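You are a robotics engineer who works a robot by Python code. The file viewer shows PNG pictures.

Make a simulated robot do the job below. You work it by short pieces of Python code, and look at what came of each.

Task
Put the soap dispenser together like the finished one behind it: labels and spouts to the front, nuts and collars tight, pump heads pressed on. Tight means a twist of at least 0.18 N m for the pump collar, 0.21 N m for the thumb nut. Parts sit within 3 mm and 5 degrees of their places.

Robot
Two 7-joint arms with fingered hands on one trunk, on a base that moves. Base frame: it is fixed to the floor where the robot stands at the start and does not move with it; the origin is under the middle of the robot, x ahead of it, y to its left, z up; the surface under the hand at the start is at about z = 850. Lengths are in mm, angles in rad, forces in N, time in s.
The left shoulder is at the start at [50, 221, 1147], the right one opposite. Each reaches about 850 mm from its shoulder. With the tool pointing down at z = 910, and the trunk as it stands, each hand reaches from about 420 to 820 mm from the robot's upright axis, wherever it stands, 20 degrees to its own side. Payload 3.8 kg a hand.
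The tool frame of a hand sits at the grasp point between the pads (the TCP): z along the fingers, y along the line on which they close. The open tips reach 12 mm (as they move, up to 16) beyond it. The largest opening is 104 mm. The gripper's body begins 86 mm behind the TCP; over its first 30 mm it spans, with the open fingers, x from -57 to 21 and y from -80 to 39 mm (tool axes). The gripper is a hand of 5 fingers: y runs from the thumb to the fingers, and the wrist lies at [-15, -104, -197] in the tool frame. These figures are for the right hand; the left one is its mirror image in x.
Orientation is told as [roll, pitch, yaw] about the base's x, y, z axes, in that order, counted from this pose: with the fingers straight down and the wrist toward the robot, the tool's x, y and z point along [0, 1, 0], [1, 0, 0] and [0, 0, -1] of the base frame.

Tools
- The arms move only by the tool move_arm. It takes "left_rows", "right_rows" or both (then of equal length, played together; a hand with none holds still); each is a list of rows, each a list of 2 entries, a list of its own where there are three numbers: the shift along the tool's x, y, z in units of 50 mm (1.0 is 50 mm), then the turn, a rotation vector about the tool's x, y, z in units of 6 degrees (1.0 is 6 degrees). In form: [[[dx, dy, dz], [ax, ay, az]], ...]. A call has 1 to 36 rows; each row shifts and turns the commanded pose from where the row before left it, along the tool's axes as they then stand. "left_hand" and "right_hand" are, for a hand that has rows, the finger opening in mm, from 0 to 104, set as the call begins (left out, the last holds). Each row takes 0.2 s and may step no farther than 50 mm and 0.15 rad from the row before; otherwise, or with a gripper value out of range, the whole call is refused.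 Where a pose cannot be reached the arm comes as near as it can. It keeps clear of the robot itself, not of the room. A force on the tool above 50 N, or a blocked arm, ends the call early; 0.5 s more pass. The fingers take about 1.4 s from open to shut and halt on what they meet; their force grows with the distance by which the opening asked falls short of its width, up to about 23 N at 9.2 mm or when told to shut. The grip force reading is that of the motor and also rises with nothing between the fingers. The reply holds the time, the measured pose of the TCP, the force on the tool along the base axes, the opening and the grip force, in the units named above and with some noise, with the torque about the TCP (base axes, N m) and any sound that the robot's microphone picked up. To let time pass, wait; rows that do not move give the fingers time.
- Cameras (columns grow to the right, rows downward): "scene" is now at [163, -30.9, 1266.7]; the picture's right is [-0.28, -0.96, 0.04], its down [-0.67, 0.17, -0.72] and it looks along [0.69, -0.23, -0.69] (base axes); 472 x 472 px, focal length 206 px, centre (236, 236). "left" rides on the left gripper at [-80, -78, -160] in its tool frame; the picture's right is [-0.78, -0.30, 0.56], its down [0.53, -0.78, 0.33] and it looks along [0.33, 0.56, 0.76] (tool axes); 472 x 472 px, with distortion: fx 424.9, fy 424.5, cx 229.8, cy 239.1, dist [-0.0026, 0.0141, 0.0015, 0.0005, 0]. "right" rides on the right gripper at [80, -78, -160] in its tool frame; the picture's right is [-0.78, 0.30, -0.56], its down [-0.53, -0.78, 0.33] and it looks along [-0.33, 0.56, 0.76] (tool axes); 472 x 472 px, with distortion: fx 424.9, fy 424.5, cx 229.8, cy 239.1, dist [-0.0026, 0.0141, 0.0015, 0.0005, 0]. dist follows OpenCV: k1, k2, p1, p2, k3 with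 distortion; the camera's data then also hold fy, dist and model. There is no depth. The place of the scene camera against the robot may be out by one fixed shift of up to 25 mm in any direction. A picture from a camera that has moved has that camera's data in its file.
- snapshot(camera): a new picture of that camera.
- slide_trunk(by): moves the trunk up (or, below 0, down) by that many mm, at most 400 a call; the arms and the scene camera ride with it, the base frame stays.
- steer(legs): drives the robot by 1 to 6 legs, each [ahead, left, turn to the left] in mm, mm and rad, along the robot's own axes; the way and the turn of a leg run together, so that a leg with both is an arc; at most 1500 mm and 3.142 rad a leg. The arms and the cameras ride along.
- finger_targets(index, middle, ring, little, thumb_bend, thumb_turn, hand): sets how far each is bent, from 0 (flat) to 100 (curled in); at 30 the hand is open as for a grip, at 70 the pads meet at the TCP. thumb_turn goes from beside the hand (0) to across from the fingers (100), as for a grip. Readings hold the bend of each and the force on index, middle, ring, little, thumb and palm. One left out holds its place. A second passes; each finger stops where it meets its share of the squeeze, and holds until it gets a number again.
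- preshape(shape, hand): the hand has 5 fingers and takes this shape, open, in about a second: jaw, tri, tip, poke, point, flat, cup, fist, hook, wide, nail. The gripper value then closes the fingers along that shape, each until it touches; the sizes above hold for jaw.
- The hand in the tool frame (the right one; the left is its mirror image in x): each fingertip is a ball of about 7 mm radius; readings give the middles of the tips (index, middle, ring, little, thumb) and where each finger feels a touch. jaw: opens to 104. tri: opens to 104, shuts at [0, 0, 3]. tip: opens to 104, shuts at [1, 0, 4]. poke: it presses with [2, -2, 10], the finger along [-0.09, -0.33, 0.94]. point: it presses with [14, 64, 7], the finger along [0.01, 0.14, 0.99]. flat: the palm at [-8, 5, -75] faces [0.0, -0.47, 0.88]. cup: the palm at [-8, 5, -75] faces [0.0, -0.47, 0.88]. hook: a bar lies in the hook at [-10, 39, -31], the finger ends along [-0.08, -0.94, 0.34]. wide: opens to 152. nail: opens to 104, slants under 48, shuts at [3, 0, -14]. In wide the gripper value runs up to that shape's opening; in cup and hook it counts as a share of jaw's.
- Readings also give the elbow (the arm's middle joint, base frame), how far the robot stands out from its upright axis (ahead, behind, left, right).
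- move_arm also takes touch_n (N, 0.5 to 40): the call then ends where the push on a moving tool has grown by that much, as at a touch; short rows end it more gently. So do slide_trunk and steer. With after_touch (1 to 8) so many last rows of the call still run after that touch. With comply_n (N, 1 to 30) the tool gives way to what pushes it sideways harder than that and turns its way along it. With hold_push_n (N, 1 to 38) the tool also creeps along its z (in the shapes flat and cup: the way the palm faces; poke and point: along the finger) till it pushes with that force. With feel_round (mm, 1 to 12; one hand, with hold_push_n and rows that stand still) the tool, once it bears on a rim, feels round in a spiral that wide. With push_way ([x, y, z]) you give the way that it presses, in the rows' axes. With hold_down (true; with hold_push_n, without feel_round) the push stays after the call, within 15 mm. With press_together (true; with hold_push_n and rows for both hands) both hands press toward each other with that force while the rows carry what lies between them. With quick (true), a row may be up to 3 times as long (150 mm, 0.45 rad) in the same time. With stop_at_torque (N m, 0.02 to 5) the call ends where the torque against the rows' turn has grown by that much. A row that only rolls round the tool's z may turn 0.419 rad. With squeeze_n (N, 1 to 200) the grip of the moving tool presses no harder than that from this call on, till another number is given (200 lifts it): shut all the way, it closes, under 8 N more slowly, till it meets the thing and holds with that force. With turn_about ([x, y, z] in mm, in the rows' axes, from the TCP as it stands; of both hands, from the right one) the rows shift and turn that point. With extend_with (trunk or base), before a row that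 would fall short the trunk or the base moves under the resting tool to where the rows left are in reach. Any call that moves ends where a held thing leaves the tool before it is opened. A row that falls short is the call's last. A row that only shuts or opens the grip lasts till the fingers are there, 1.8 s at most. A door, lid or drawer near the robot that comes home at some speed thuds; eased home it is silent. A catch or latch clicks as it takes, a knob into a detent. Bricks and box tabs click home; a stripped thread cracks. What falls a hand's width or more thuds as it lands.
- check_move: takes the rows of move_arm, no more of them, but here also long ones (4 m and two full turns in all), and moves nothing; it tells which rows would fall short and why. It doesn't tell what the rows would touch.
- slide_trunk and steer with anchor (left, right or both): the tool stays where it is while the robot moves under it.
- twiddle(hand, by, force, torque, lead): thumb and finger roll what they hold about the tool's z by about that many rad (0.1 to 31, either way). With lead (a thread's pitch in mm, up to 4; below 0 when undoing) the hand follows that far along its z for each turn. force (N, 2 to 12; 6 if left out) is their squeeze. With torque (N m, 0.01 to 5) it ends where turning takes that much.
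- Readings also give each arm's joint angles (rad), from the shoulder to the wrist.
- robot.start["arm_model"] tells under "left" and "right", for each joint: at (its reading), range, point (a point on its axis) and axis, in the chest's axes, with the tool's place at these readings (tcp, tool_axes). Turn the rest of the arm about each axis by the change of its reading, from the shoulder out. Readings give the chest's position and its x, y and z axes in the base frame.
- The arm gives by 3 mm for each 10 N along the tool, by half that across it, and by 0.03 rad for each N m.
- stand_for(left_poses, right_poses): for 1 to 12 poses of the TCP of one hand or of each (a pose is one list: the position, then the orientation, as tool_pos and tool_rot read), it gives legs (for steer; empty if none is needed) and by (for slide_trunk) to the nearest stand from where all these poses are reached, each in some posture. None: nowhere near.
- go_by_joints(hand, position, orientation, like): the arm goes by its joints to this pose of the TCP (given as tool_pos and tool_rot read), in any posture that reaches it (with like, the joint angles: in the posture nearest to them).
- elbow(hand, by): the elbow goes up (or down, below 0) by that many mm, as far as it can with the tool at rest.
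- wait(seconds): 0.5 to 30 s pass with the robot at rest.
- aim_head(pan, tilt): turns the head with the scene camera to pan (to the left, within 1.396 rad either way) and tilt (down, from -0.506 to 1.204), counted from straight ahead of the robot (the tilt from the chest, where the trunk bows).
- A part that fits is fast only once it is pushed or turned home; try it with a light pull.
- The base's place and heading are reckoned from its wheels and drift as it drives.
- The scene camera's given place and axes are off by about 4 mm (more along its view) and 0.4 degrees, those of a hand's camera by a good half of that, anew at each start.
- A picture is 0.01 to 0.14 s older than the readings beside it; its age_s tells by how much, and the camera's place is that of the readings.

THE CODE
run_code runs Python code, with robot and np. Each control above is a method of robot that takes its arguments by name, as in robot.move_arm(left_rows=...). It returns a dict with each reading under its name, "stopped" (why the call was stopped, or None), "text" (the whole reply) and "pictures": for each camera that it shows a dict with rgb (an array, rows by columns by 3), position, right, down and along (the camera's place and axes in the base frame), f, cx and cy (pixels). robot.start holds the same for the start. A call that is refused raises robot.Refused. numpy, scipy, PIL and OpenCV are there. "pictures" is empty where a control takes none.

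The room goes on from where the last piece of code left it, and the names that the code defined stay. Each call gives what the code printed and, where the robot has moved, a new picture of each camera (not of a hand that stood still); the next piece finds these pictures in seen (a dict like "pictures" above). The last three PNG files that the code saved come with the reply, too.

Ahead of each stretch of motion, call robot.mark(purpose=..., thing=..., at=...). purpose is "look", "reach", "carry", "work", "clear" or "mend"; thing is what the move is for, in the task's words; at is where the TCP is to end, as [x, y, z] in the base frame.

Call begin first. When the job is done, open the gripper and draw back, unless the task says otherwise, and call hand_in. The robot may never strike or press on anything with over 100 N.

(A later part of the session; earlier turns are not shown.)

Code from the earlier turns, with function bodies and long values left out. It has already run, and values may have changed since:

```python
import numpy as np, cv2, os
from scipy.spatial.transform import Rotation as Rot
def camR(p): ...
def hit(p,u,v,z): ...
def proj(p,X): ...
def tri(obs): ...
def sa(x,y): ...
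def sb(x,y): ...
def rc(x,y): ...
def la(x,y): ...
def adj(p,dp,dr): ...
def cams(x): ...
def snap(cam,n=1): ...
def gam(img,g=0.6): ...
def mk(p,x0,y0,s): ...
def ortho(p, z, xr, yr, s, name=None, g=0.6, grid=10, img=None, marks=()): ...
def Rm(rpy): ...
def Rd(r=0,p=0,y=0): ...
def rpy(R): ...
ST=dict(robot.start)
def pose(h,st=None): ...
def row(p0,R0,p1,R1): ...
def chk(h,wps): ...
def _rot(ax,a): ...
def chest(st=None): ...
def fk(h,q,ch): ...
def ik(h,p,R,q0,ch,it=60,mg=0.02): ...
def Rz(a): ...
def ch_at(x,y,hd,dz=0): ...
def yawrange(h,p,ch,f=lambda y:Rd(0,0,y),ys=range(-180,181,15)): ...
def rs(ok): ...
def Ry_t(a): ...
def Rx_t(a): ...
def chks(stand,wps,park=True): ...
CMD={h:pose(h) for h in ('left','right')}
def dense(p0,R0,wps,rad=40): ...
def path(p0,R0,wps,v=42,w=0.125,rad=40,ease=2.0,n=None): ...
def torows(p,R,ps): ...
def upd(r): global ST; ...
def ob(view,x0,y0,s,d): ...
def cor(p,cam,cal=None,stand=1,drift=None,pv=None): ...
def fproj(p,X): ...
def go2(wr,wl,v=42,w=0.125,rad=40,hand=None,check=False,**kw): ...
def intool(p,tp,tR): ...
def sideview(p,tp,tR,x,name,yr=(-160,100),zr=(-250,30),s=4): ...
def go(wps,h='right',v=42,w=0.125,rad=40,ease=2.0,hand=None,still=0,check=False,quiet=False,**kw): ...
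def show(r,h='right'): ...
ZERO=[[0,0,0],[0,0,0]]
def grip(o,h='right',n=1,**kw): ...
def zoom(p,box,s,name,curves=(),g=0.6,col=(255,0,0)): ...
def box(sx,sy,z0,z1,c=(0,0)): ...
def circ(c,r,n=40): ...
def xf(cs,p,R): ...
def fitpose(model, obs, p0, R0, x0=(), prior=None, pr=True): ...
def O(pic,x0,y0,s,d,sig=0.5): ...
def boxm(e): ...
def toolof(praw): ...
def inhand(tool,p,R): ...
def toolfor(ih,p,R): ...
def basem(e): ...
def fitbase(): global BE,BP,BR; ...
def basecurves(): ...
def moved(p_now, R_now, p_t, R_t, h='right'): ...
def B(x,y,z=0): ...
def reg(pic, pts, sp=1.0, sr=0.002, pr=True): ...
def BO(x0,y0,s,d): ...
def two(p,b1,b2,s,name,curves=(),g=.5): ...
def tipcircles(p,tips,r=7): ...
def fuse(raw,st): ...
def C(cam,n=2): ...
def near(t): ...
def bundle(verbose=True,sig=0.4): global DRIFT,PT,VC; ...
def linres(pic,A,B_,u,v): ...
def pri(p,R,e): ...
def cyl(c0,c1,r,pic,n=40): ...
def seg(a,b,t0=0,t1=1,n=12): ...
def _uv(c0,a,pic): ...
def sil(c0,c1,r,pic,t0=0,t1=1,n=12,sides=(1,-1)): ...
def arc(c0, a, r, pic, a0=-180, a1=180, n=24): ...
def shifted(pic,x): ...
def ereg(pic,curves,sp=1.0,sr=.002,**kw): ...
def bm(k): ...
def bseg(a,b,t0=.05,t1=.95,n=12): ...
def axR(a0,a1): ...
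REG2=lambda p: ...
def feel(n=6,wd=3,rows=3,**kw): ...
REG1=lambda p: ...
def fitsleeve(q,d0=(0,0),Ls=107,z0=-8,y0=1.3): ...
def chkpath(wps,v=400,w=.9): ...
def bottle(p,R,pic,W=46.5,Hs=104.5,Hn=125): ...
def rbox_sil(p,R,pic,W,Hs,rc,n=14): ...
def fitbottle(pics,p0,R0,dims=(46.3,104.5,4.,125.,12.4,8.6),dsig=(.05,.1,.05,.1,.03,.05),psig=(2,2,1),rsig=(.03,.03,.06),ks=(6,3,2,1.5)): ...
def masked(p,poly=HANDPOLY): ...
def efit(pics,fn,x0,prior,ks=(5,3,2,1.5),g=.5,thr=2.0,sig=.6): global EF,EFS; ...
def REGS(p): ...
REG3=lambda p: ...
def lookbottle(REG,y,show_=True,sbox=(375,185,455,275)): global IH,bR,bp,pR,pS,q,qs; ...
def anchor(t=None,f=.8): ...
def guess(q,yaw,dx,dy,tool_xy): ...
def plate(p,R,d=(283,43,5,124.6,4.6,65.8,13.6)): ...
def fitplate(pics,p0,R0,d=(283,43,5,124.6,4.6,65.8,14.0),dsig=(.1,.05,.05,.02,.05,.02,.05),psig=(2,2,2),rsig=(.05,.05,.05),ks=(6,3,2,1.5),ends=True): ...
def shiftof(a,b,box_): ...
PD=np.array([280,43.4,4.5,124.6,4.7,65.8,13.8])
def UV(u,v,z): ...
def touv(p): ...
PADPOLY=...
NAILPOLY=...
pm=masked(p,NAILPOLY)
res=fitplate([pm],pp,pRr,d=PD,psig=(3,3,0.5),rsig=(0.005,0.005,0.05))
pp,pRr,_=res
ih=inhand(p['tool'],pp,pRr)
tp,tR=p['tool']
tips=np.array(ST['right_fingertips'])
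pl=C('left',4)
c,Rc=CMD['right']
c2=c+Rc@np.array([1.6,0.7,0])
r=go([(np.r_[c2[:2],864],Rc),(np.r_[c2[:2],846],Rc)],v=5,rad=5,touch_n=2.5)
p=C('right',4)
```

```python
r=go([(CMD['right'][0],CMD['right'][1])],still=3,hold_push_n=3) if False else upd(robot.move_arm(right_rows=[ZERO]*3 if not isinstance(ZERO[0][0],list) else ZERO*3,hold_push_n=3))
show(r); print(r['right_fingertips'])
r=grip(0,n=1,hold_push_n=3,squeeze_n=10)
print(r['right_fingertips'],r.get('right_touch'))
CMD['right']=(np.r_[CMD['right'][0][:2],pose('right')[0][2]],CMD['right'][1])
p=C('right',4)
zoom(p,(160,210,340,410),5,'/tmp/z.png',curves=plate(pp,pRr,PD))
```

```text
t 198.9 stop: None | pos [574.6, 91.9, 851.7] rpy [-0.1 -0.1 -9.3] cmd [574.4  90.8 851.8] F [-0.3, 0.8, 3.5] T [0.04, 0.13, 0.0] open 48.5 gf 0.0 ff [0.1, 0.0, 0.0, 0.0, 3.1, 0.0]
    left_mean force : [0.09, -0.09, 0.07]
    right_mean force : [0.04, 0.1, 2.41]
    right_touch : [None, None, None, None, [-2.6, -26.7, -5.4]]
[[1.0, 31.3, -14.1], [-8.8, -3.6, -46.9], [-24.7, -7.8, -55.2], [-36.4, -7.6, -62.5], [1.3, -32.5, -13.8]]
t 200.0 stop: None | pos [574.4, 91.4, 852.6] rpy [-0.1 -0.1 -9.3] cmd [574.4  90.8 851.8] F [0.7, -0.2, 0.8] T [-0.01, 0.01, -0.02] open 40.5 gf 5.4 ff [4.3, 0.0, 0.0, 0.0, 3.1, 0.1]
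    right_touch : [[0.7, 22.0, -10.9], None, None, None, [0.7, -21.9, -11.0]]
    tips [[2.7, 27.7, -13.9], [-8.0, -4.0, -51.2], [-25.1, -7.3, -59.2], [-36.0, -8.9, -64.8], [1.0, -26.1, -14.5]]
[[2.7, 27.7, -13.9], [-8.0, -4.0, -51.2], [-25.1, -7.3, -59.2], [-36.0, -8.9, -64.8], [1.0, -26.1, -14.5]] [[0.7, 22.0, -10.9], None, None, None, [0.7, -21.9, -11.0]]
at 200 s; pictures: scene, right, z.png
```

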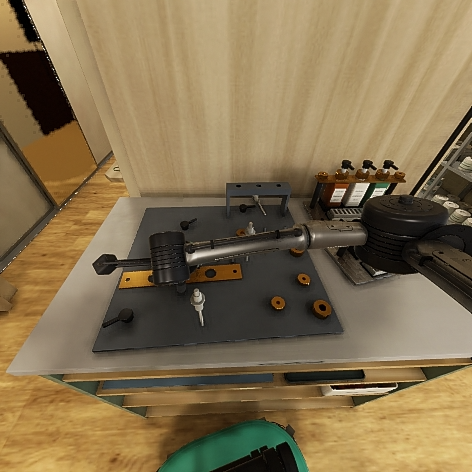

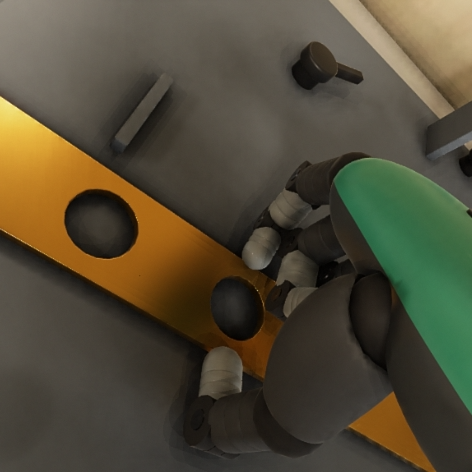

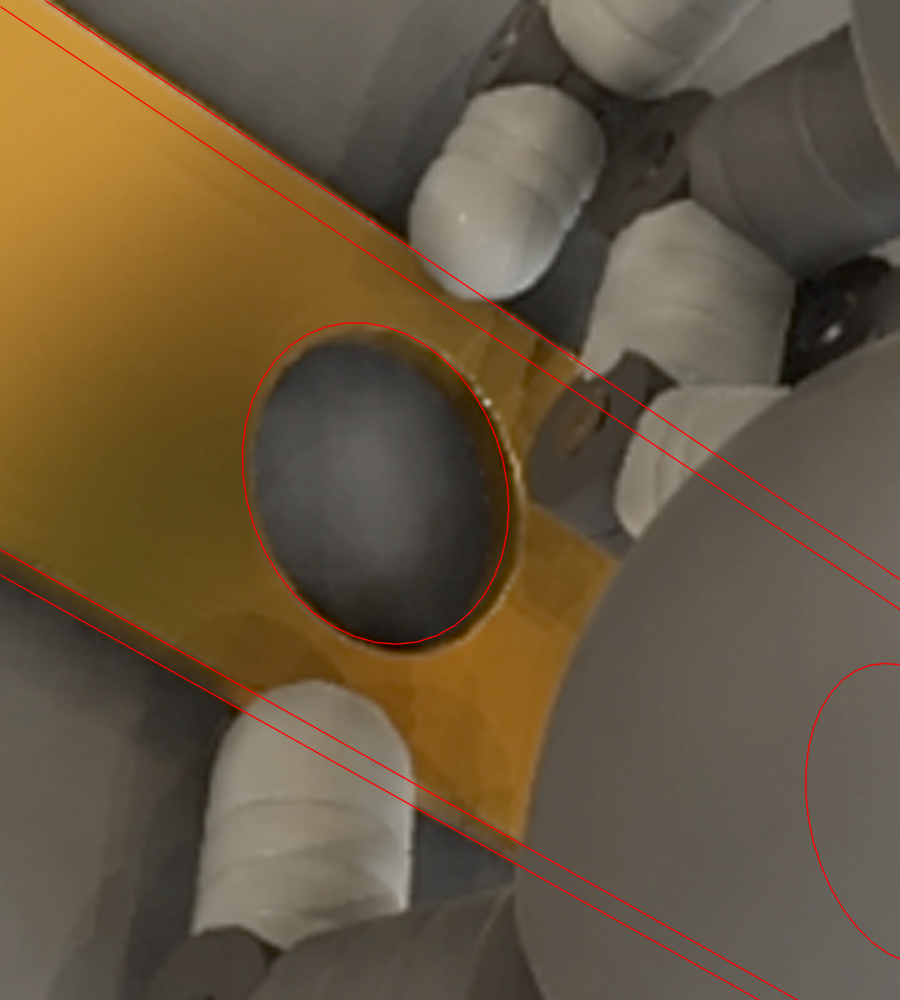

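```python
print(ZERO)
r=grip(0,n=3,hold_push_n=4,squeeze_n=12)
print(r['text'])
```

```text
[[0, 0, 0], [0, 0, 0]]
t 201.1 stop: None | pos [574.4, 91.6, 852.4] rpy [ 0.  -0.2 -9.3] cmd [574.4  90.8 852.6] F [-0.3, -1.6, 5.1] T [0.07, 0.03, -0.02] open 40.6 gf 12.0 ff [10.2, 0.1, 0.1, 0.1, 9.8, 0.0]
    left_mean force : [0.06, -0.01, -0.14]
    right_mean force : [0.26, -0.52, 4.0]
    right_touch : [[-1.8, 21.8, -9.5], None, None, None, [-1.2, -21.8, -9.9]]
    tips [[0.5, 27.9, -14.1], [-8.7, -2.7, -57.0], [-24.7, -5.2, -63.8], [-36.7, -5.5, -69.1], [1.0, -26.1, -14.5]]
t: 201.1
left_tool_pos: [486.3, 470.5, 1098.0]
left_tool_rot: [-0.001, -0.003, -1.397]
left_force: [-0.9, 0.0, -0.5]
left_mean force: [0.06, -0.01, -0.14]
left_torque: [-0.04, -0.01, -0.02]
left_opening: 0.2
left_grasp_force: 0.0
left_shape: fist
left_bend: [100.0, 100.0, 100.0, 100.0, 86.0, 85.0]
left_finger forces: [0.0, 0.0, 0.0, 0.1, 0.1, 0.0]
left_fingertips: [[-6.7, -6.4, -56.3], [7.7, -7.1, -58.3], [24.4, -9.5, -62.6], [37.4, -9.1, -66.1], [-19.8, 17.9, -19.4]]
left_joint angles: [1.159, 1.499, -0.579, 1.67, 2.197, -1.74, -1.049]
left_elbow: [186.1, 594.6, 1153.9]
right_tool_pos: [574.4, 91.6, 852.4]
right_tool_rot: [0.0, -0.004, -0.162]
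right_force: [-0.3, -1.6, 5.1]
right_mean force: [0.26, -0.52, 4.0]
right_torque: [0.07, 0.03, -0.02]
right_opening: 40.6
right_grasp_force: 12.0
right_shape: nail
right_bend: [65.0, 99.0, 100.0, 100.0, 44.0, 100.0]
right_finger forces: [10.2, 0.1, 0.1, 0.1, 9.8, 0.0]
right_fingertips: [[0.5, 27.9, -14.1], [-8.7, -2.7, -57.0], [-24.7, -5.2, -63.8], [-36.7, -5.5, -69.1], [1.0, -26.1, -14.5]]
right_touch: [[-1.8, 21.8, -9.5], -, -, -, [-1.2, -21.8, -9.9]]
right_joint angles: [1.433, 0.41, -1.604, 1.878, 0.641, -1.569, 1.665]
right_elbow: [408.2, -228.6, 1074.8]
right joints allow a turn about the tool's z of: [1.571, -4.014]
trunk travel left (down, up): [-230.0, 227.0]
robot x, y, heading: [95.1, 81.7, -0.002]
stands out: [549.0, 384.0, 567.0, 364.0]
chest position: [101.8, 80.5, 1157.2]
chest axes: [[0.9908, 0.0014, -0.1351], [-0.0014, 1.0, 0.0], [0.1351, 0.0002, 0.9908]]
head pan, tilt: [-0.288, 0.628]
at 201 s; pictures: scene
```

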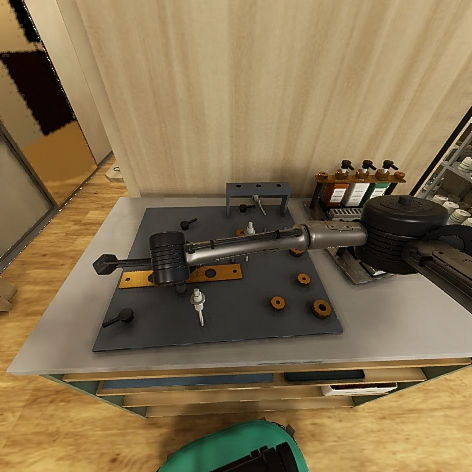

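```python
robot.mark(purpose='carry',thing='brass plate',at=[574,91,864])
c,Rc=CMD['right']
r=go([(c+[0,0,6],Rc)],v=1.5,ease=1.0,still=3,squeeze_n=13)
print(r['right_fingertips'])
p=C('right',4)
NAILPOLY2=np.array([[236,262],[255,210],[300,150],[472,140],[472,472],[400,472],[385,385],[330,440],[300,460],[240,472],[178,472],[178,410],[196,342],[244,340],[247,380],[262,372],[260,285],[250,275]],np.float32)
res=fitplate([masked(p,NAILPOLY2)],pp+[0,0,4],pRr,d=PD,psig=(3,3,3),rsig=(0.05,0.05,0.05))
ih=inhand(p['tool'],res[0],res[1]); print(ih[0], Rot.from_matrix(ih[1]).as_euler('xyz',degrees=True))
zoom(p,(0,60,472,472),2,'/tmp/z.png',curves=plate(res[0],res[1],PD))
```

```text
t 203.1 stop: None | pos [573.3, 91.6, 853.7] rpy [-0.1 -0.1 -9.3] cmd [574.4  90.8 858.6] F [-0.2, 0.4, -3.5] T [0.03, 0.01, -0.01] open 36.8 gf 13.3 ff [9.8, 0.0, 0.0, 0.0, 10.1, 0.1]
    left_mean force : [0.23, 0.34, -0.25]
    right_mean force : [-0.4, 0.24, -3.93]
    right_touch : [[-2.8, 21.8, -8.4], None, None, None, [-2.4, -22.0, -7.6]]
[[0.7, 26.3, -13.1], [-8.8, -3.1, -58.1], [-26.0, -4.8, -65.6], [-37.1, -5.2, -70.9], [1.0, -27.9, -14.1]]
efit: 53/196 pts, median |res| 0.41 px, within .7px 66%
  plate [574.   93.  865.3] [-4.71, -3.01, -11.12] [280.   43.4   4.5 124.6   4.7  65.8  13.8]
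[  1.6   0.3 -10.7] [175.4   3.   91.8]
at 203 s; pictures: scene, right, z.png
```

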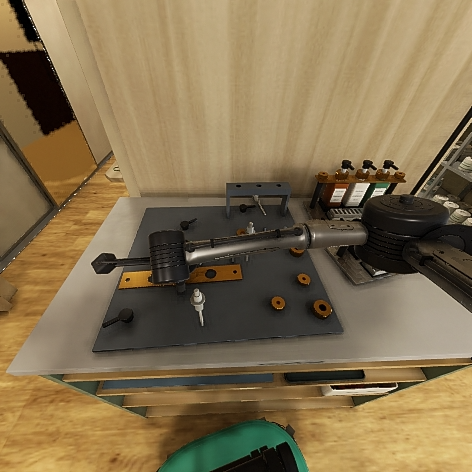

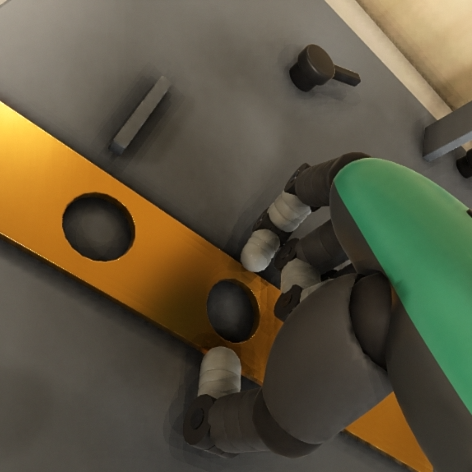

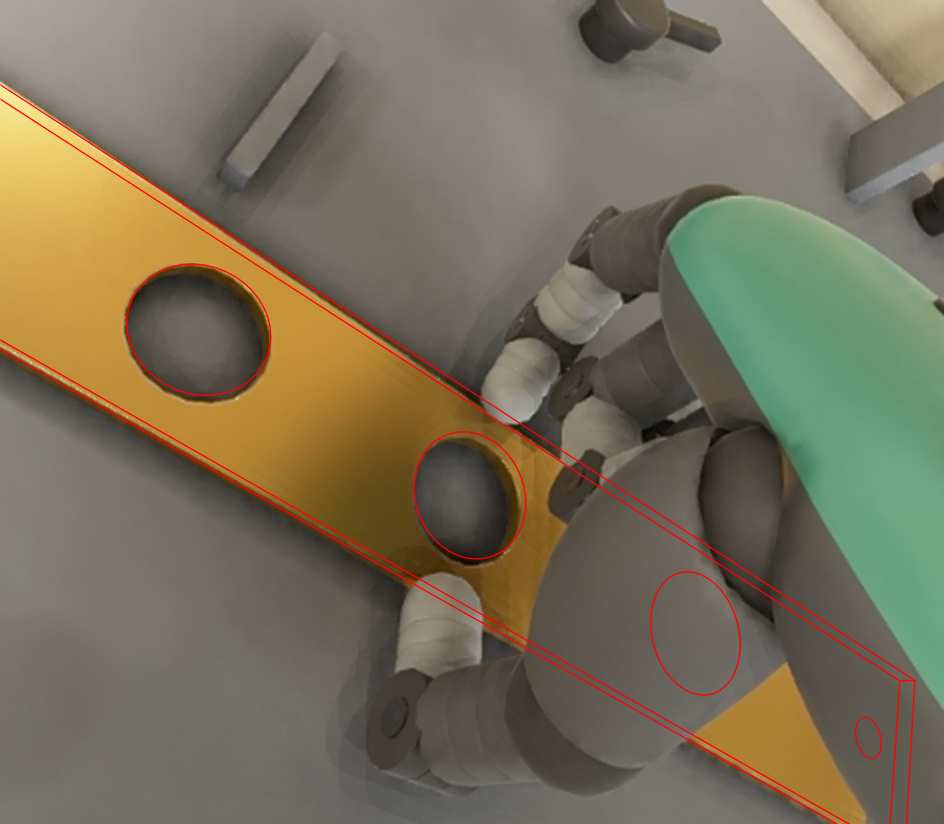

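```python
PD=np.array(PD); PD[2]=5.0
for dz in (0.5,1.5):
    res=fitplate([masked(p,NAILPOLY2)],pp+[-1,0,dz],pRr,d=PD,psig=(2,2,2),rsig=(0.015,0.03,0.015),ks=(4,3,2,1.5))
    ih=inhand(p['tool'],res[0],res[1]); print(ih[0], Rot.from_matrix(ih[1]).as_euler('xyz',degrees=True))
zoom(p,(0,60,472,472),2,'/tmp/z.png',curves=plate(res[0],res[1],PD))
print(touv(res[0]))
```

```text
efit: 78/196 pts, median |res| 0.24 px, within .7px 87%
  plate [573.2  93.  864.3] [0.61, -0.38, -8.98] [280.   43.4   5.  124.6   4.7  65.8  13.8]
[ 1.4 -0.5 -9.7] [-179.2    0.3   89.7]
efit: 79/196 pts, median |res| 0.25 px, within .7px 80%
  plate [573.3  93.  864.3] [0.81, -0.2, -8.8] [280.   43.4   5.  124.6   4.7  65.8  13.8]
[ 1.4 -0.4 -9.8] [-179.     0.1   89.5]
[546.7 195.9 864.3]
at 203 s; pictures: z.png
```

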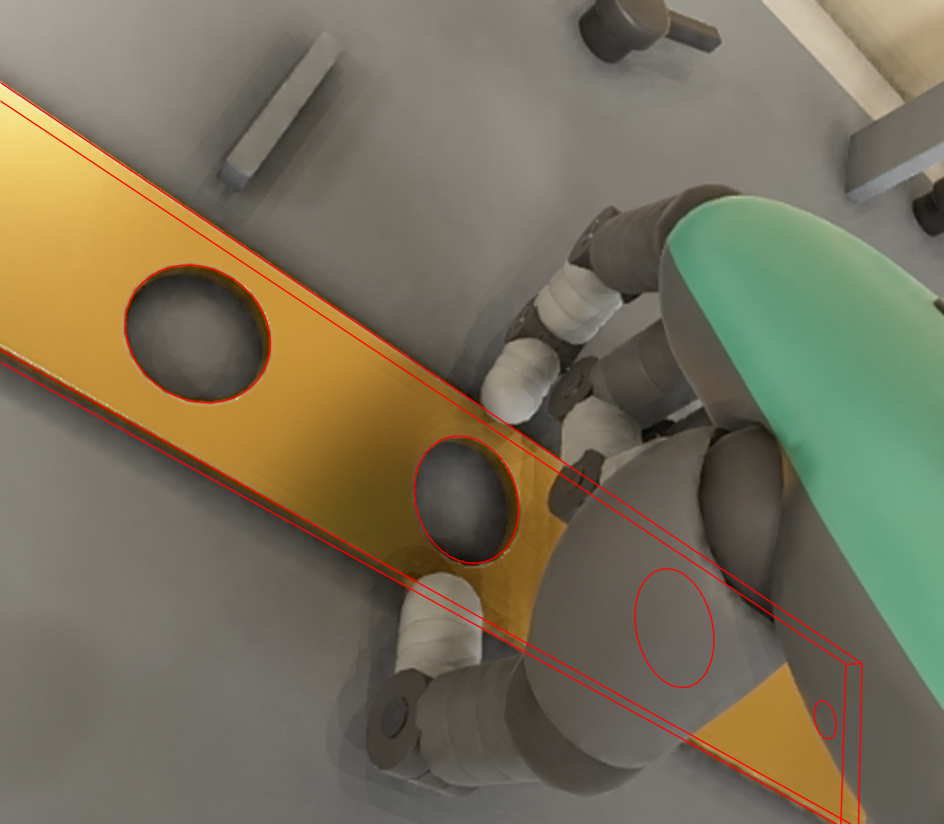

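```python
c,Rc=CMD['right']
r=go([(c+[0,0,6],Rc)],v=1.5,ease=1.0,still=3)
print(r['right_fingertips'])
p=C('right',4)
pp,pRr=res[0],res[1]
p0=p['tool'][0]+p['tool'][1]@ih[0]
for tl in (0,-1.5):
    res=fitplate([masked(p,NAILPOLY2)],p0,pRr@Rot.from_euler('x',tl,degrees=True).as_matrix(),d=PD,psig=(2,2,2),rsig=(0.015,0.03,0.015),ks=(4,3,2,1.5))
    ih2=inhand(p['tool'],res[0],res[1]); print(ih2[0], Rot.from_matrix(ih2[1]).as_euler('xyz',degrees=True))
zoom(p,(0,60,472,472),2,'/tmp/z.png',curves=plate(res[0],res[1],PD))
```

```text
t 205.0 stop: None | pos [574.9, 91.3, 861.9] rpy [-0.1 -0.1 -9.3] cmd [574.4  90.8 864.6] F [0.2, 0.6, -3.7] T [0.01, 0.0, 0.05] open 37.0 gf 12.8 ff [9.6, 0.1, 0.0, 0.1, 9.6, 0.0]
    left_mean force : [0.32, -0.12, -0.1]
    right_mean force : [0.23, 0.5, -4.07]
    right_touch : [[-2.7, 22.2, -6.5], None, None, None, [-2.1, -22.2, -6.6]]
[[0.7, 26.3, -13.1], [-8.8, -3.1, -58.1], [-26.0, -4.8, -65.6], [-37.1, -5.2, -70.9], [1.0, -27.9, -14.1]]
efit: 77/196 pts, median |res| 0.20 px, within .7px 99%
  plate [574.2  93.  872. ] [-1.97, -0.1, -9.32] [280.   43.4   5.  124.6   4.7  65.8  13.8]
[ 1.5 -0.9 -9.7] [178.2  -0.   90. ]
efit: 77/196 pts, median |res| 0.17 px, within .7px 97%
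  plate [574.2  93.  871.9] [-2.25, -0.39, -9.42] [280.   43.4   5.  124.6   4.7  65.8  13.8]
[ 1.5 -0.9 -9.6] [177.9   0.2  90.1]
at 205 s; pictures: scene, right, z.png
```

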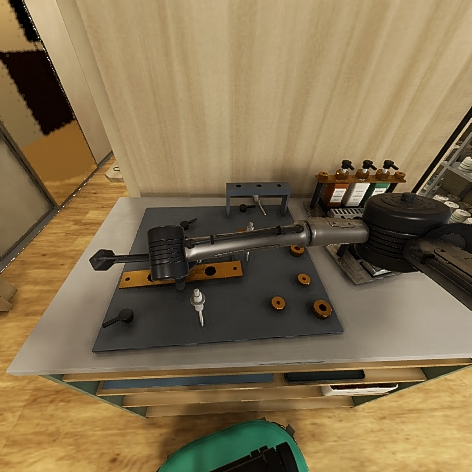

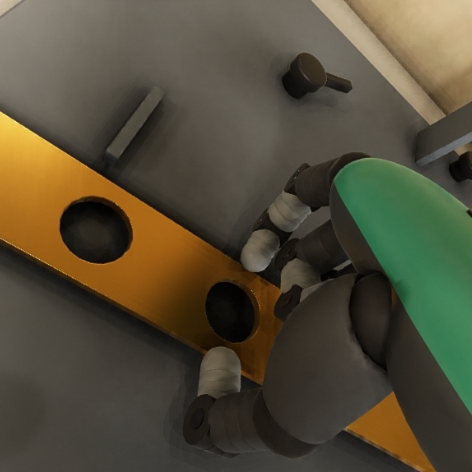

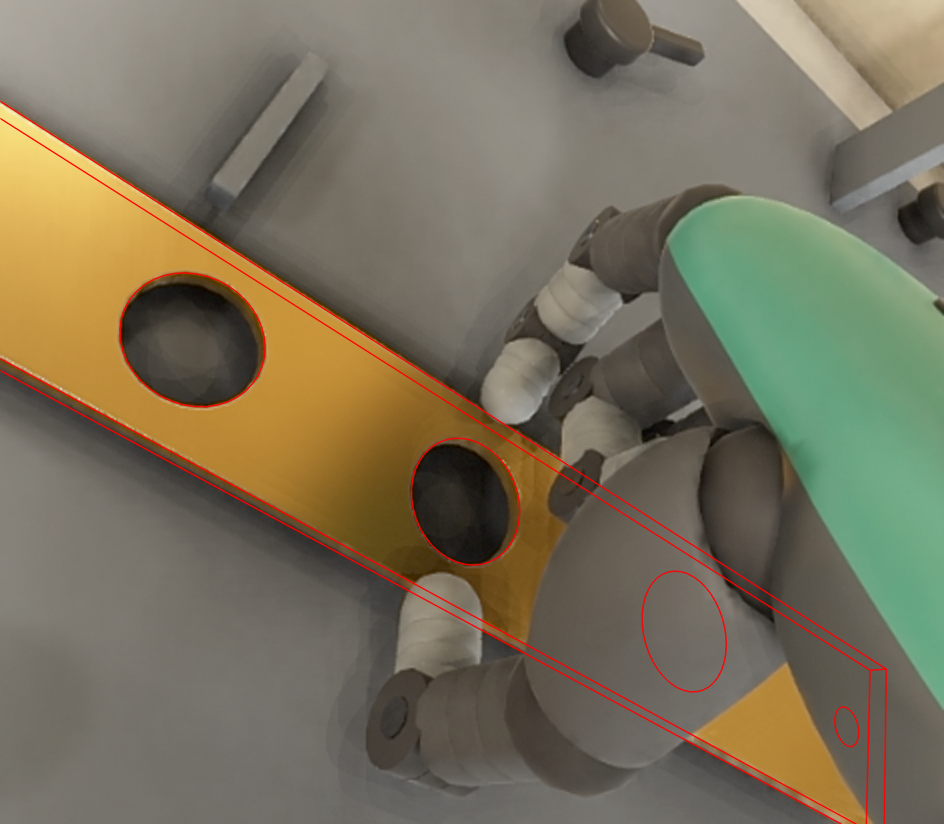

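```python
c,Rc=CMD['right']
ih=ih2; pp,pRr=res[0],res[1]
robot.mark(purpose='carry',thing='brass plate',at=[630,85,862])
d=UV(552,197,0)-UV(547.5,195.4,0); print(d)
r=go([(c+[d[0],d[1],11.5],Rc)],v=2,ease=1.5,still=2)
print(r['right_fingertips'])
p=C('right',4)
p0=p['tool'][0]+p['tool'][1]@ih[0]
for tl in (0,-2.5,-5):
    res=fitplate([masked(p,NAILPOLY2)],p0,pRr@Rot.from_euler('x',tl,degrees=True).as_matrix(),d=PD,psig=(2,2,2),rsig=(0.025,0.03,0.015),ks=(4,3,2,1.5))
    ih2=inhand(p['tool'],res[0],res[1]); print(ih2[0], Rot.from_matrix(ih2[1]).as_euler('xyz',degrees=True))
zoom(p,(0,60,472,472),2,'/tmp/z.png',curves=plate(res[0],res[1],PD))
pl=C('left',4); zoom(pl,(150,20,290,230),4,'/tmp/z2.png',curves=plate(res[0],res[1],PD))
```

```text
[4.7 0.8 0. ]
t 207.1 stop: None | pos [579.0, 92.5, 872.1] rpy [-0.1 -0.1 -9.3] cmd [579.1  91.6 876.1] F [-0.1, 0.4, -4.4] T [0.0, 0.01, 0.0] open 36.6 gf 13.0 ff [9.9, 0.0, 0.0, 0.1, 10.1, 0.0]
    left_mean force : [-0.21, -0.01, -0.46]
    right_mean force : [0.0, 0.87, -4.1]
    right_touch : [[-2.8, 21.9, -6.6], None, None, None, [-0.7, -22.2, -6.9]]
[[0.7, 26.3, -13.1], [-8.8, -3.1, -58.1], [-26.0, -4.8, -65.6], [-37.1, -5.2, -70.9], [2.4, -26.3, -13.7]]
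efit: 74/196 pts, median |res| 0.15 px, within .7px 93%
  plate [578.3  93.9 881.1] [-6.12, -1.59, -10.4] [280.   43.4   5.  124.6   4.7  65.8  13.8]
[ 1.9 -0.7 -8.7] [174.    1.5  91.1]
efit: 74/196 pts, median |res| 0.15 px, within .7px 92%
  plate [578.3  93.9 881.1] [-6.32, -1.79, -10.45] [280.   43.4   5.  124.6   4.7  65.8  13.8]
[ 1.9 -0.7 -8.7] [173.8   1.7  91.2]
efit: 75/196 pts, median |res| 0.14 px, within .7px 92%
  plate [578.3  94.  881.2] [-6.56, -1.98, -10.54] [280.   43.4   5.  124.6   4.7  65.8  13.8]
[ 2.  -0.7 -8.7] [173.6   1.9  91.3]
at 207 s; pictures: scene, right, z.png, z2.png
```

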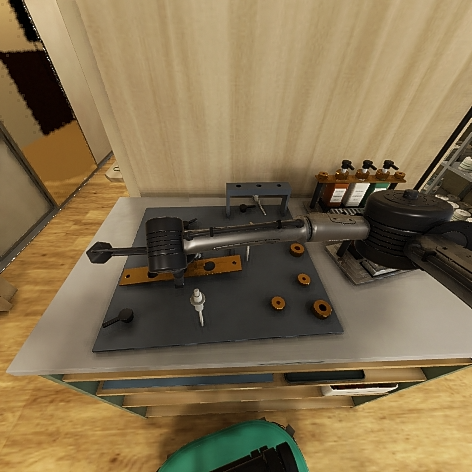

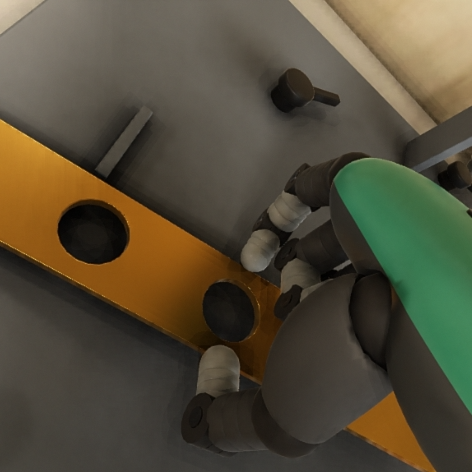

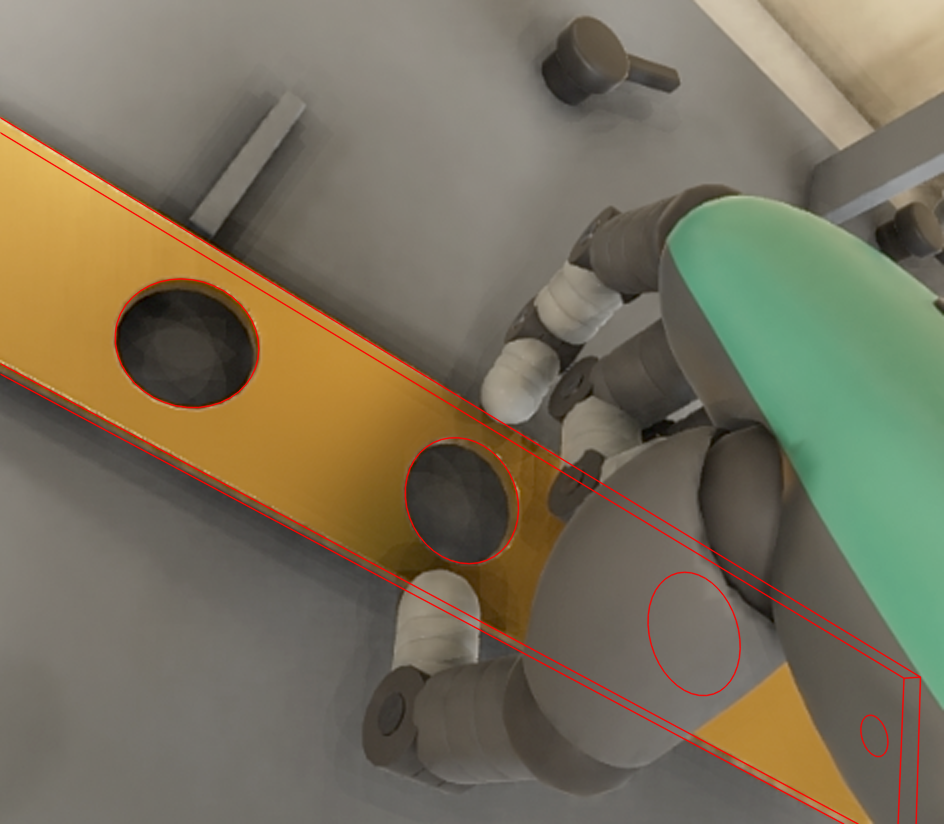

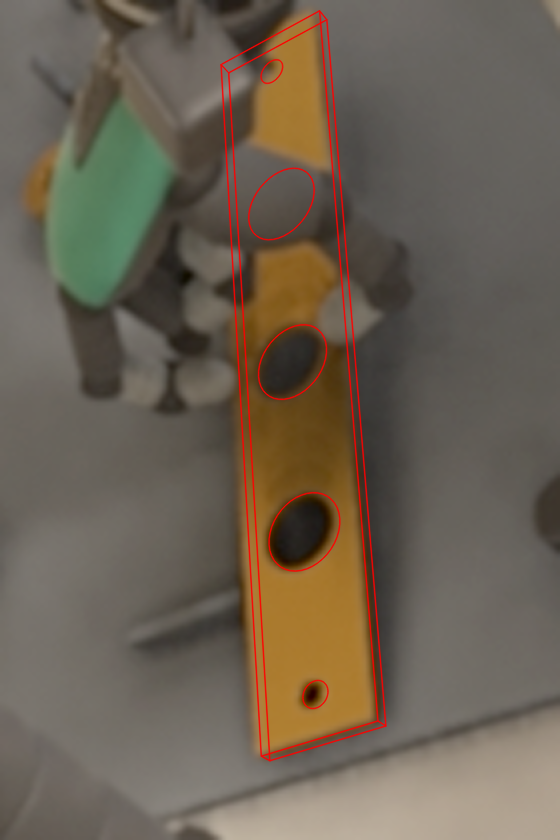

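```python
c,Rc=CMD['right']
ih=ih2; pp,pRr=res[0],res[1]
uax=UV(1,0,0)-UV(0,0,0)
Rc2=Rot.from_rotvec(uax*np.radians(-1.8)).as_matrix()@Rc
d1=UV(556,197,0)-UV(552,197,0); d2=UV(603,198,0)-UV(552,197,0)
r=go([(c+d1+[0,0,4.5],Rc2),(c+d2+[0,0,4.5],Rc2)],v=4,rad=4,ease=2.0,still=1)
print(r['right_fingertips'])
p=C('right',4)
p0=p['tool'][0]+p['tool'][1]@ih[0]
for tl in (0,-2,6):
    res=fitplate([masked(p,NAILPOLY2)],p0,pRr@Rot.from_euler('x',tl,degrees=True).as_matrix(),d=PD,psig=(2,2,2),rsig=(0.025,0.03,0.025),ks=(5,3,2,1.5))
    ih2=inhand(p['tool'],res[0],res[1]); print(ih2[0], Rot.from_matrix(ih2[1]).as_euler('xyz',degrees=True))
zoom(p,(0,60,472,472),2,'/tmp/z.png',curves=plate(res[0],res[1],PD))
pl=C('left',4); zoom(pl,(110,20,290,230),4,'/tmp/z2.png',curves=plate(res[0],res[1],PD))
```

```text
t 210.6 stop: None | pos [628.9, 84.1, 877.3] rpy [-1.4  0.1 -9.2] cmd [629.5  83.3 880.6] F [-0.3, -1.0, -4.4] T [0.01, 0.0, 0.01] open 36.6 gf 13.0 ff [10.0, 0.0, 0.0, 0.1, 10.0, 0.1]
    right_touch : [[-3.0, 22.0, -6.6], None, None, None, [-1.0, -22.6, -7.2]]
[[0.7, 26.3, -13.1], [-8.8, -3.1, -58.1], [-26.0, -4.8, -65.6], [-37.1, -5.2, -70.9], [2.4, -26.3, -13.7]]
efit: 76/196 pts, median |res| 0.15 px, within .7px 91%
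  plate [628.9  85.9 885.6] [-8.33, -1.77, -10.51] [280.   43.4   5.  124.6   4.7  65.8  13.8]
[ 1.9 -0.6 -8.4] [173.1   1.9  91.3]
efit: 77/196 pts, median |res| 0.13 px, within .7px 87%
  plate [628.8  86.  886. ] [-8.67, -1.78, -10.65] [280.   43.4   5.  124.6   4.7  65.8  13.8]
[ 2.  -0.7 -8.8] [172.7   1.9  91.4]
efit: 42/196 pts, median |res| 0.48 px, within .7px 67%
  plate [627.9  87.  887.2] [-3.24, -3.0, -10.69] [280.   43.4   5.  124.6   4.7  65.8  13.8]
[  2.8  -1.8 -10. ] [178.2   3.1  91.5]
at 211 s; pictures: scene, right, z.png, z2.png
```

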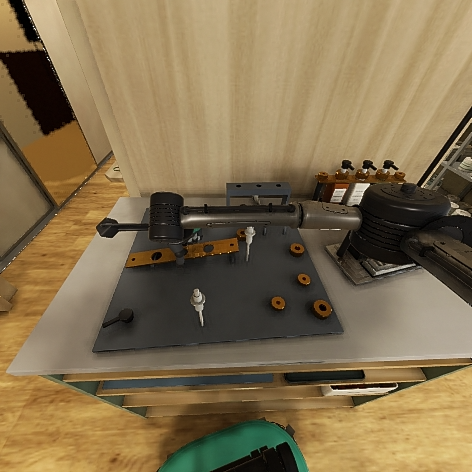

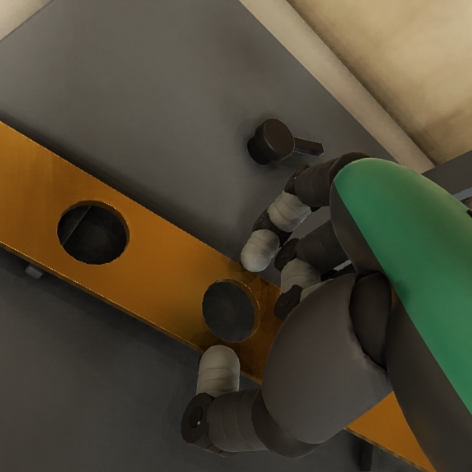

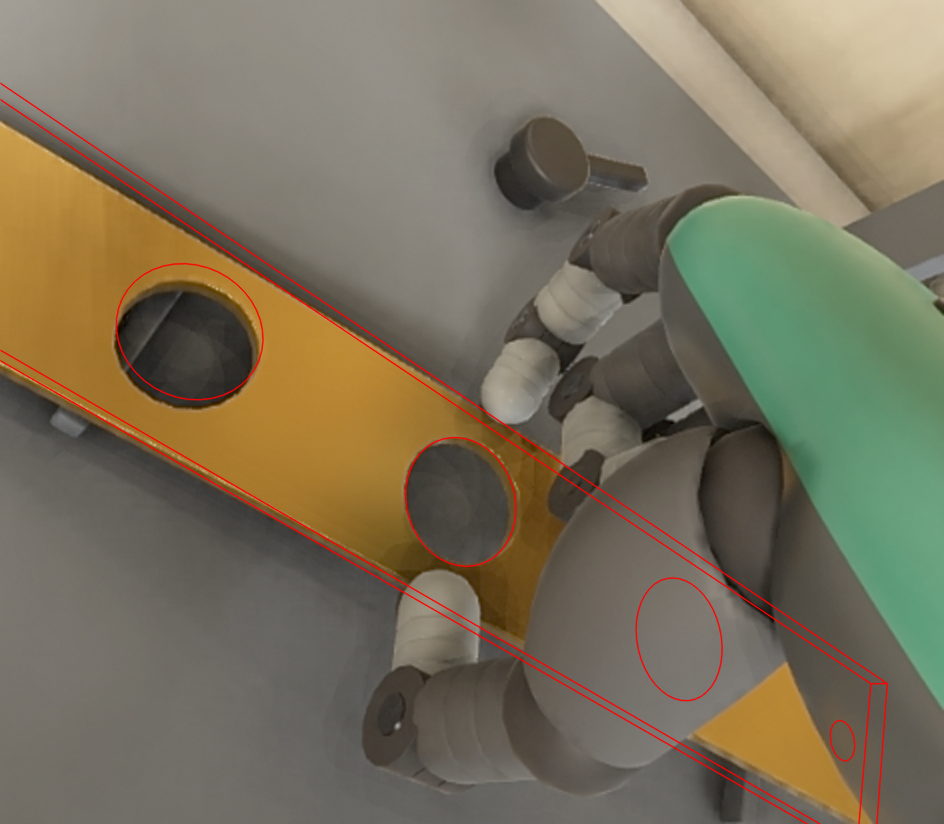

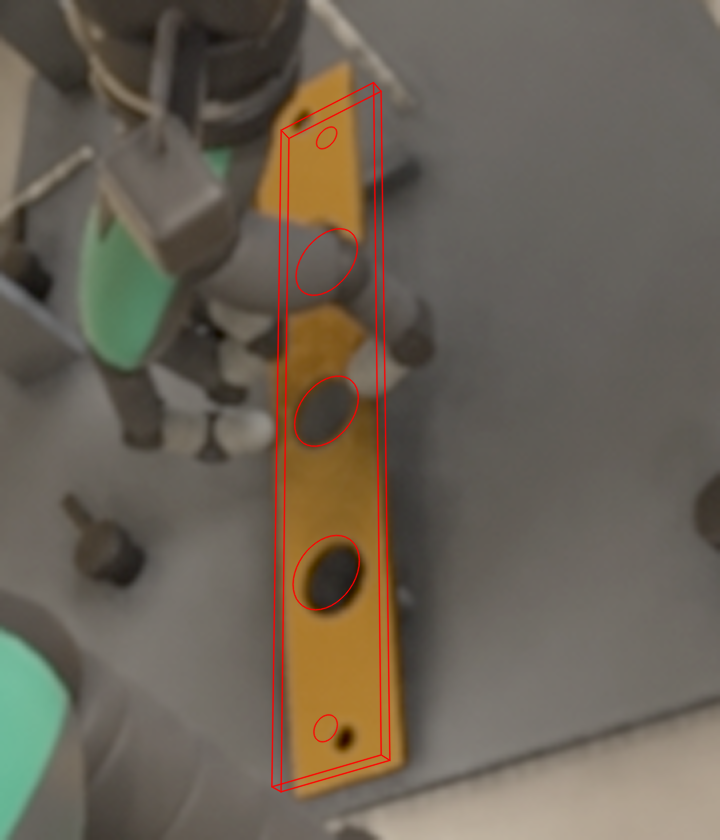

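```python
c,Rc=CMD['right']
R1=Rd(0,0,-9.2)
r=go([(c+[0,0,-17],R1)],v=3,ease=2.0,still=3)
print(r['right_fingertips'])
p=C('right',4)
res=fitplate([masked(p,NAILPOLY2)],np.array([628.6,85,871.8]),Rot.from_euler('z',-10.3,degrees=True).as_matrix(),d=PD,psig=(2,2,2),rsig=(0.025,0.03,0.025),ks=(5,3,2,1.5))
ih2=inhand(p['tool'],res[0],res[1]); print(ih2[0], Rot.from_matrix(ih2[1]).as_euler('xyz',degrees=True))
zoom(p,(0,60,472,472),2,'/tmp/z.png',curves=plate(res[0],res[1],PD))
pl=C('left',4); zoom(pl,(110,20,290,230),4,'/tmp/z2.png',curves=plate(res[0],res[1],PD))
```

```text
t 212.9 stop: None | pos [629.8, 83.4, 864.1] rpy [ 0.1  0.  -9.2] cmd [629.5  83.3 863.6] F [-0.3, -0.5, 2.2] T [0.0, -0.02, -0.03] open 36.8 gf 13.2 ff [12.2, 0.1, 0.0, 0.1, 12.6, 0.0]
    left_mean force : [-0.18, 0.08, -0.15]
    right_mean force : [-1.04, -0.24, 2.06]
    right_touch : [[-3.0, 22.3, -7.0], None, None, None, [-2.2, -22.0, -6.9]]
[[0.7, 26.3, -13.1], [-8.8, -3.1, -58.1], [-26.0, -4.8, -65.6], [-37.1, -5.2, -70.9], [2.1, -26.9, -14.8]]
efit: 81/196 pts, median |res| 0.10 px, within .7px 96%
  plate [629.6  85.3 872.6] [-0.0, -0.33, -10.04] [280.   43.4   5.  124.6   4.7  65.8  13.8]
[ 1.6 -0.2 -8.8] [179.9   0.3  90.8]
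at 213 s; pictures: scene, right, z.png, z2.png
```

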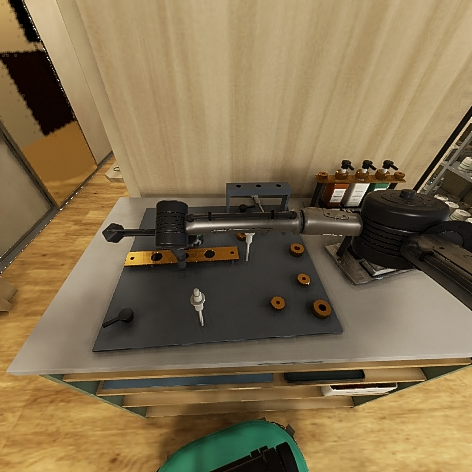

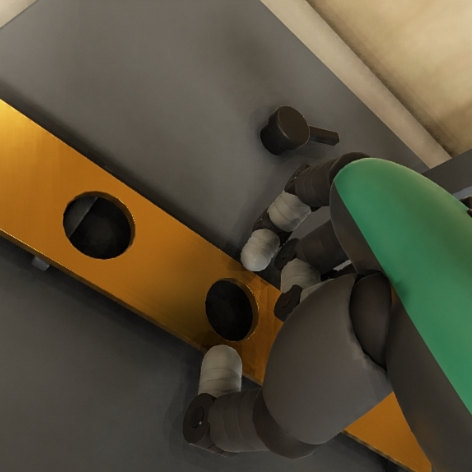

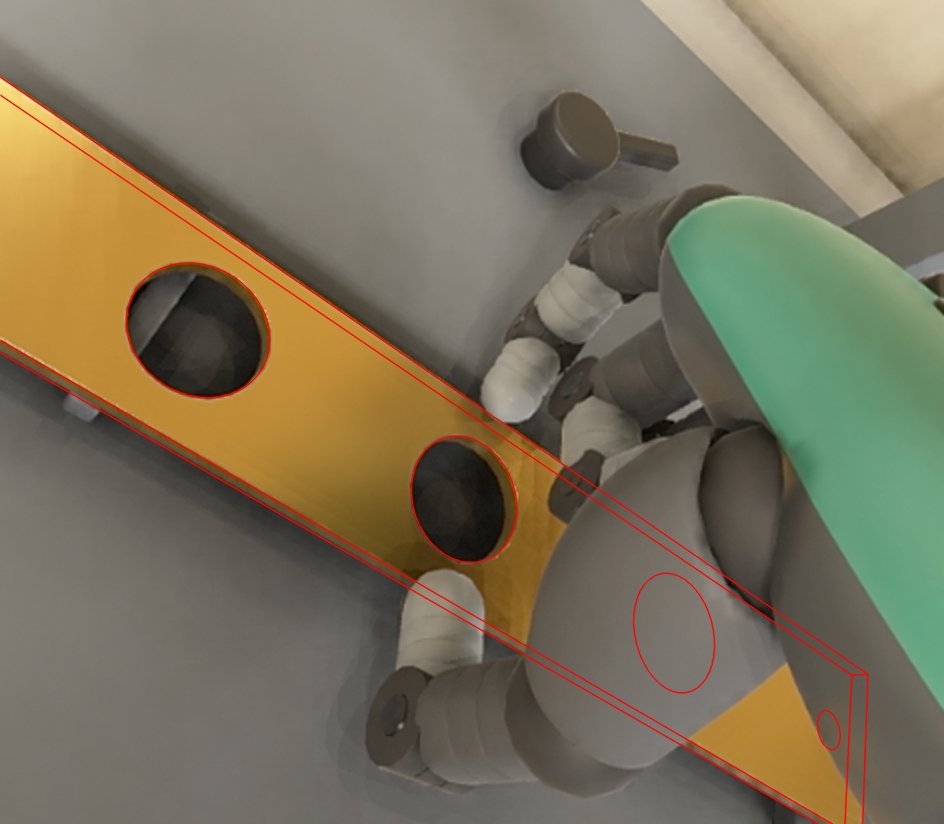

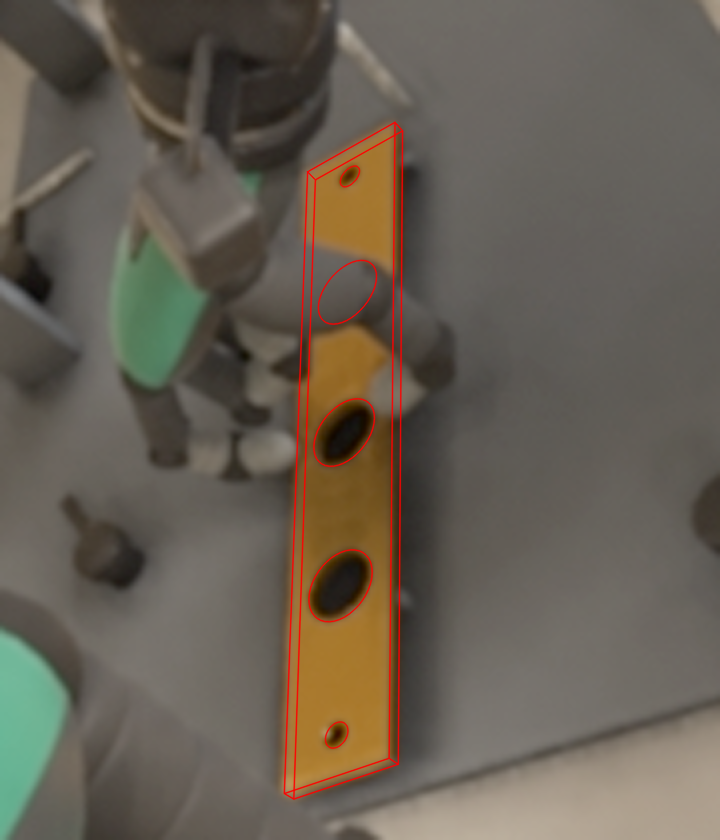

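```python
pp,pRr=res[0],res[1]
robot.mark(purpose='clear',thing='brass plate',at=[629.5,85,890])
r=grip(48,n=1)
c,Rc=CMD['right']
Rg=Rd(0,-1.5,-10.0)
r=go([(c+[0,0.5,14],Rc),(c+[0.2,1.6,28],Rg)],v=12,rad=5)
robot.mark(purpose='reach',thing='brass plate',at=[629.6,85.3,872])
r=upd(robot.preshape(shape='tri',hand='right')); show(r)
c,Rc=CMD['right']
r=go([(np.r_[c[:2],877],Rg)],v=5,hand=54,still=1)
print(r['right_fingertips'])
p=C('right',4)
res=fitplate([masked(p,PADPOLY)],pp,pRr,d=PD,psig=(2,2,2),rsig=(0.005,0.005,0.025),ks=(5,3,2,1.5))
ih2=inhand(p['tool'],res[0],res[1]); print(ih2[0], Rot.from_matrix(ih2[1]).as_euler('xyz',degrees=True))
zoom(p,(0,60,472,472),2,'/tmp/z.png',curves=plate(res[0],res[1],PD))
```

```text
t 215.1 stop: None | pos [630.2, 83.6, 863.9] rpy [ 0.1  0.1 -9.2] cmd [629.5  83.3 863.6] F [0.6, -0.5, 0.1] T [0.01, 0.01, -0.03] open 48.5 gf 0.0 ff [0.1, 0.0, 0.0, 0.0, 0.1, 0.1]
    left_mean force : [-0.04, 0.09, 0.2]
    right_mean force : [0.1, -0.29, -0.63]
    tips [[0.6, 31.4, -13.4], [-8.8, -3.9, -48.4], [-25.3, -7.2, -56.7], [-36.6, -9.0, -64.2], [0.8, -32.3, -13.8]]
t 216.4 stop: None | pos [629.0, 83.4, 888.2] rpy [ 0.1 -1.5 -9.9] cmd [629.7  84.9 891.6] F [1.1, -0.2, 0.7] T [0.01, -0.03, 0.03] open 48.5 gf 0.1 ff [0.1, 0.1, 0.0, 0.0, 0.0, 0.1]
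t 217.3 stop: None | pos [629.2, 83.3, 887.8] rpy [ -0.1  -1.4 -10. ] cmd [629.7  84.9 891.6] F [0.3, 0.2, 0.3] T [0.0, -0.01, -0.01] open 102.7 gf 0.1 ff [0.0, 0.0, 0.1, 0.0, 0.1, 0.0]
t 219.0 stop: None | pos [630.9, 85.4, 873.7] rpy [ -0.1  -1.4 -10. ] cmd [629.7  84.9 877. ] F [0.5, -1.3, -0.4] T [0.03, 0.01, 0.0] open 54.4 gf 0.0 ff [0.0, 0.1, 0.1, 0.1, 0.1, 0.0]
[[9.2, 33.7, 4.2], [-8.6, 33.8, 4.6], [-25.5, -7.8, -55.3], [-35.7, -9.0, -62.4], [-0.2, -35.0, 3.1]]
efit: 102/196 pts, median |res| 0.13 px, within .7px 93%
  plate [630.6  85.1 872.1] [-0.02, -0.36, -9.92] [280.   43.4   5.  124.6   4.7  65.8  13.8]
[-0.2  0.5  2.1] [-179.9   -1.    89.9]
at 219 s; pictures: scene, right, z.png
```

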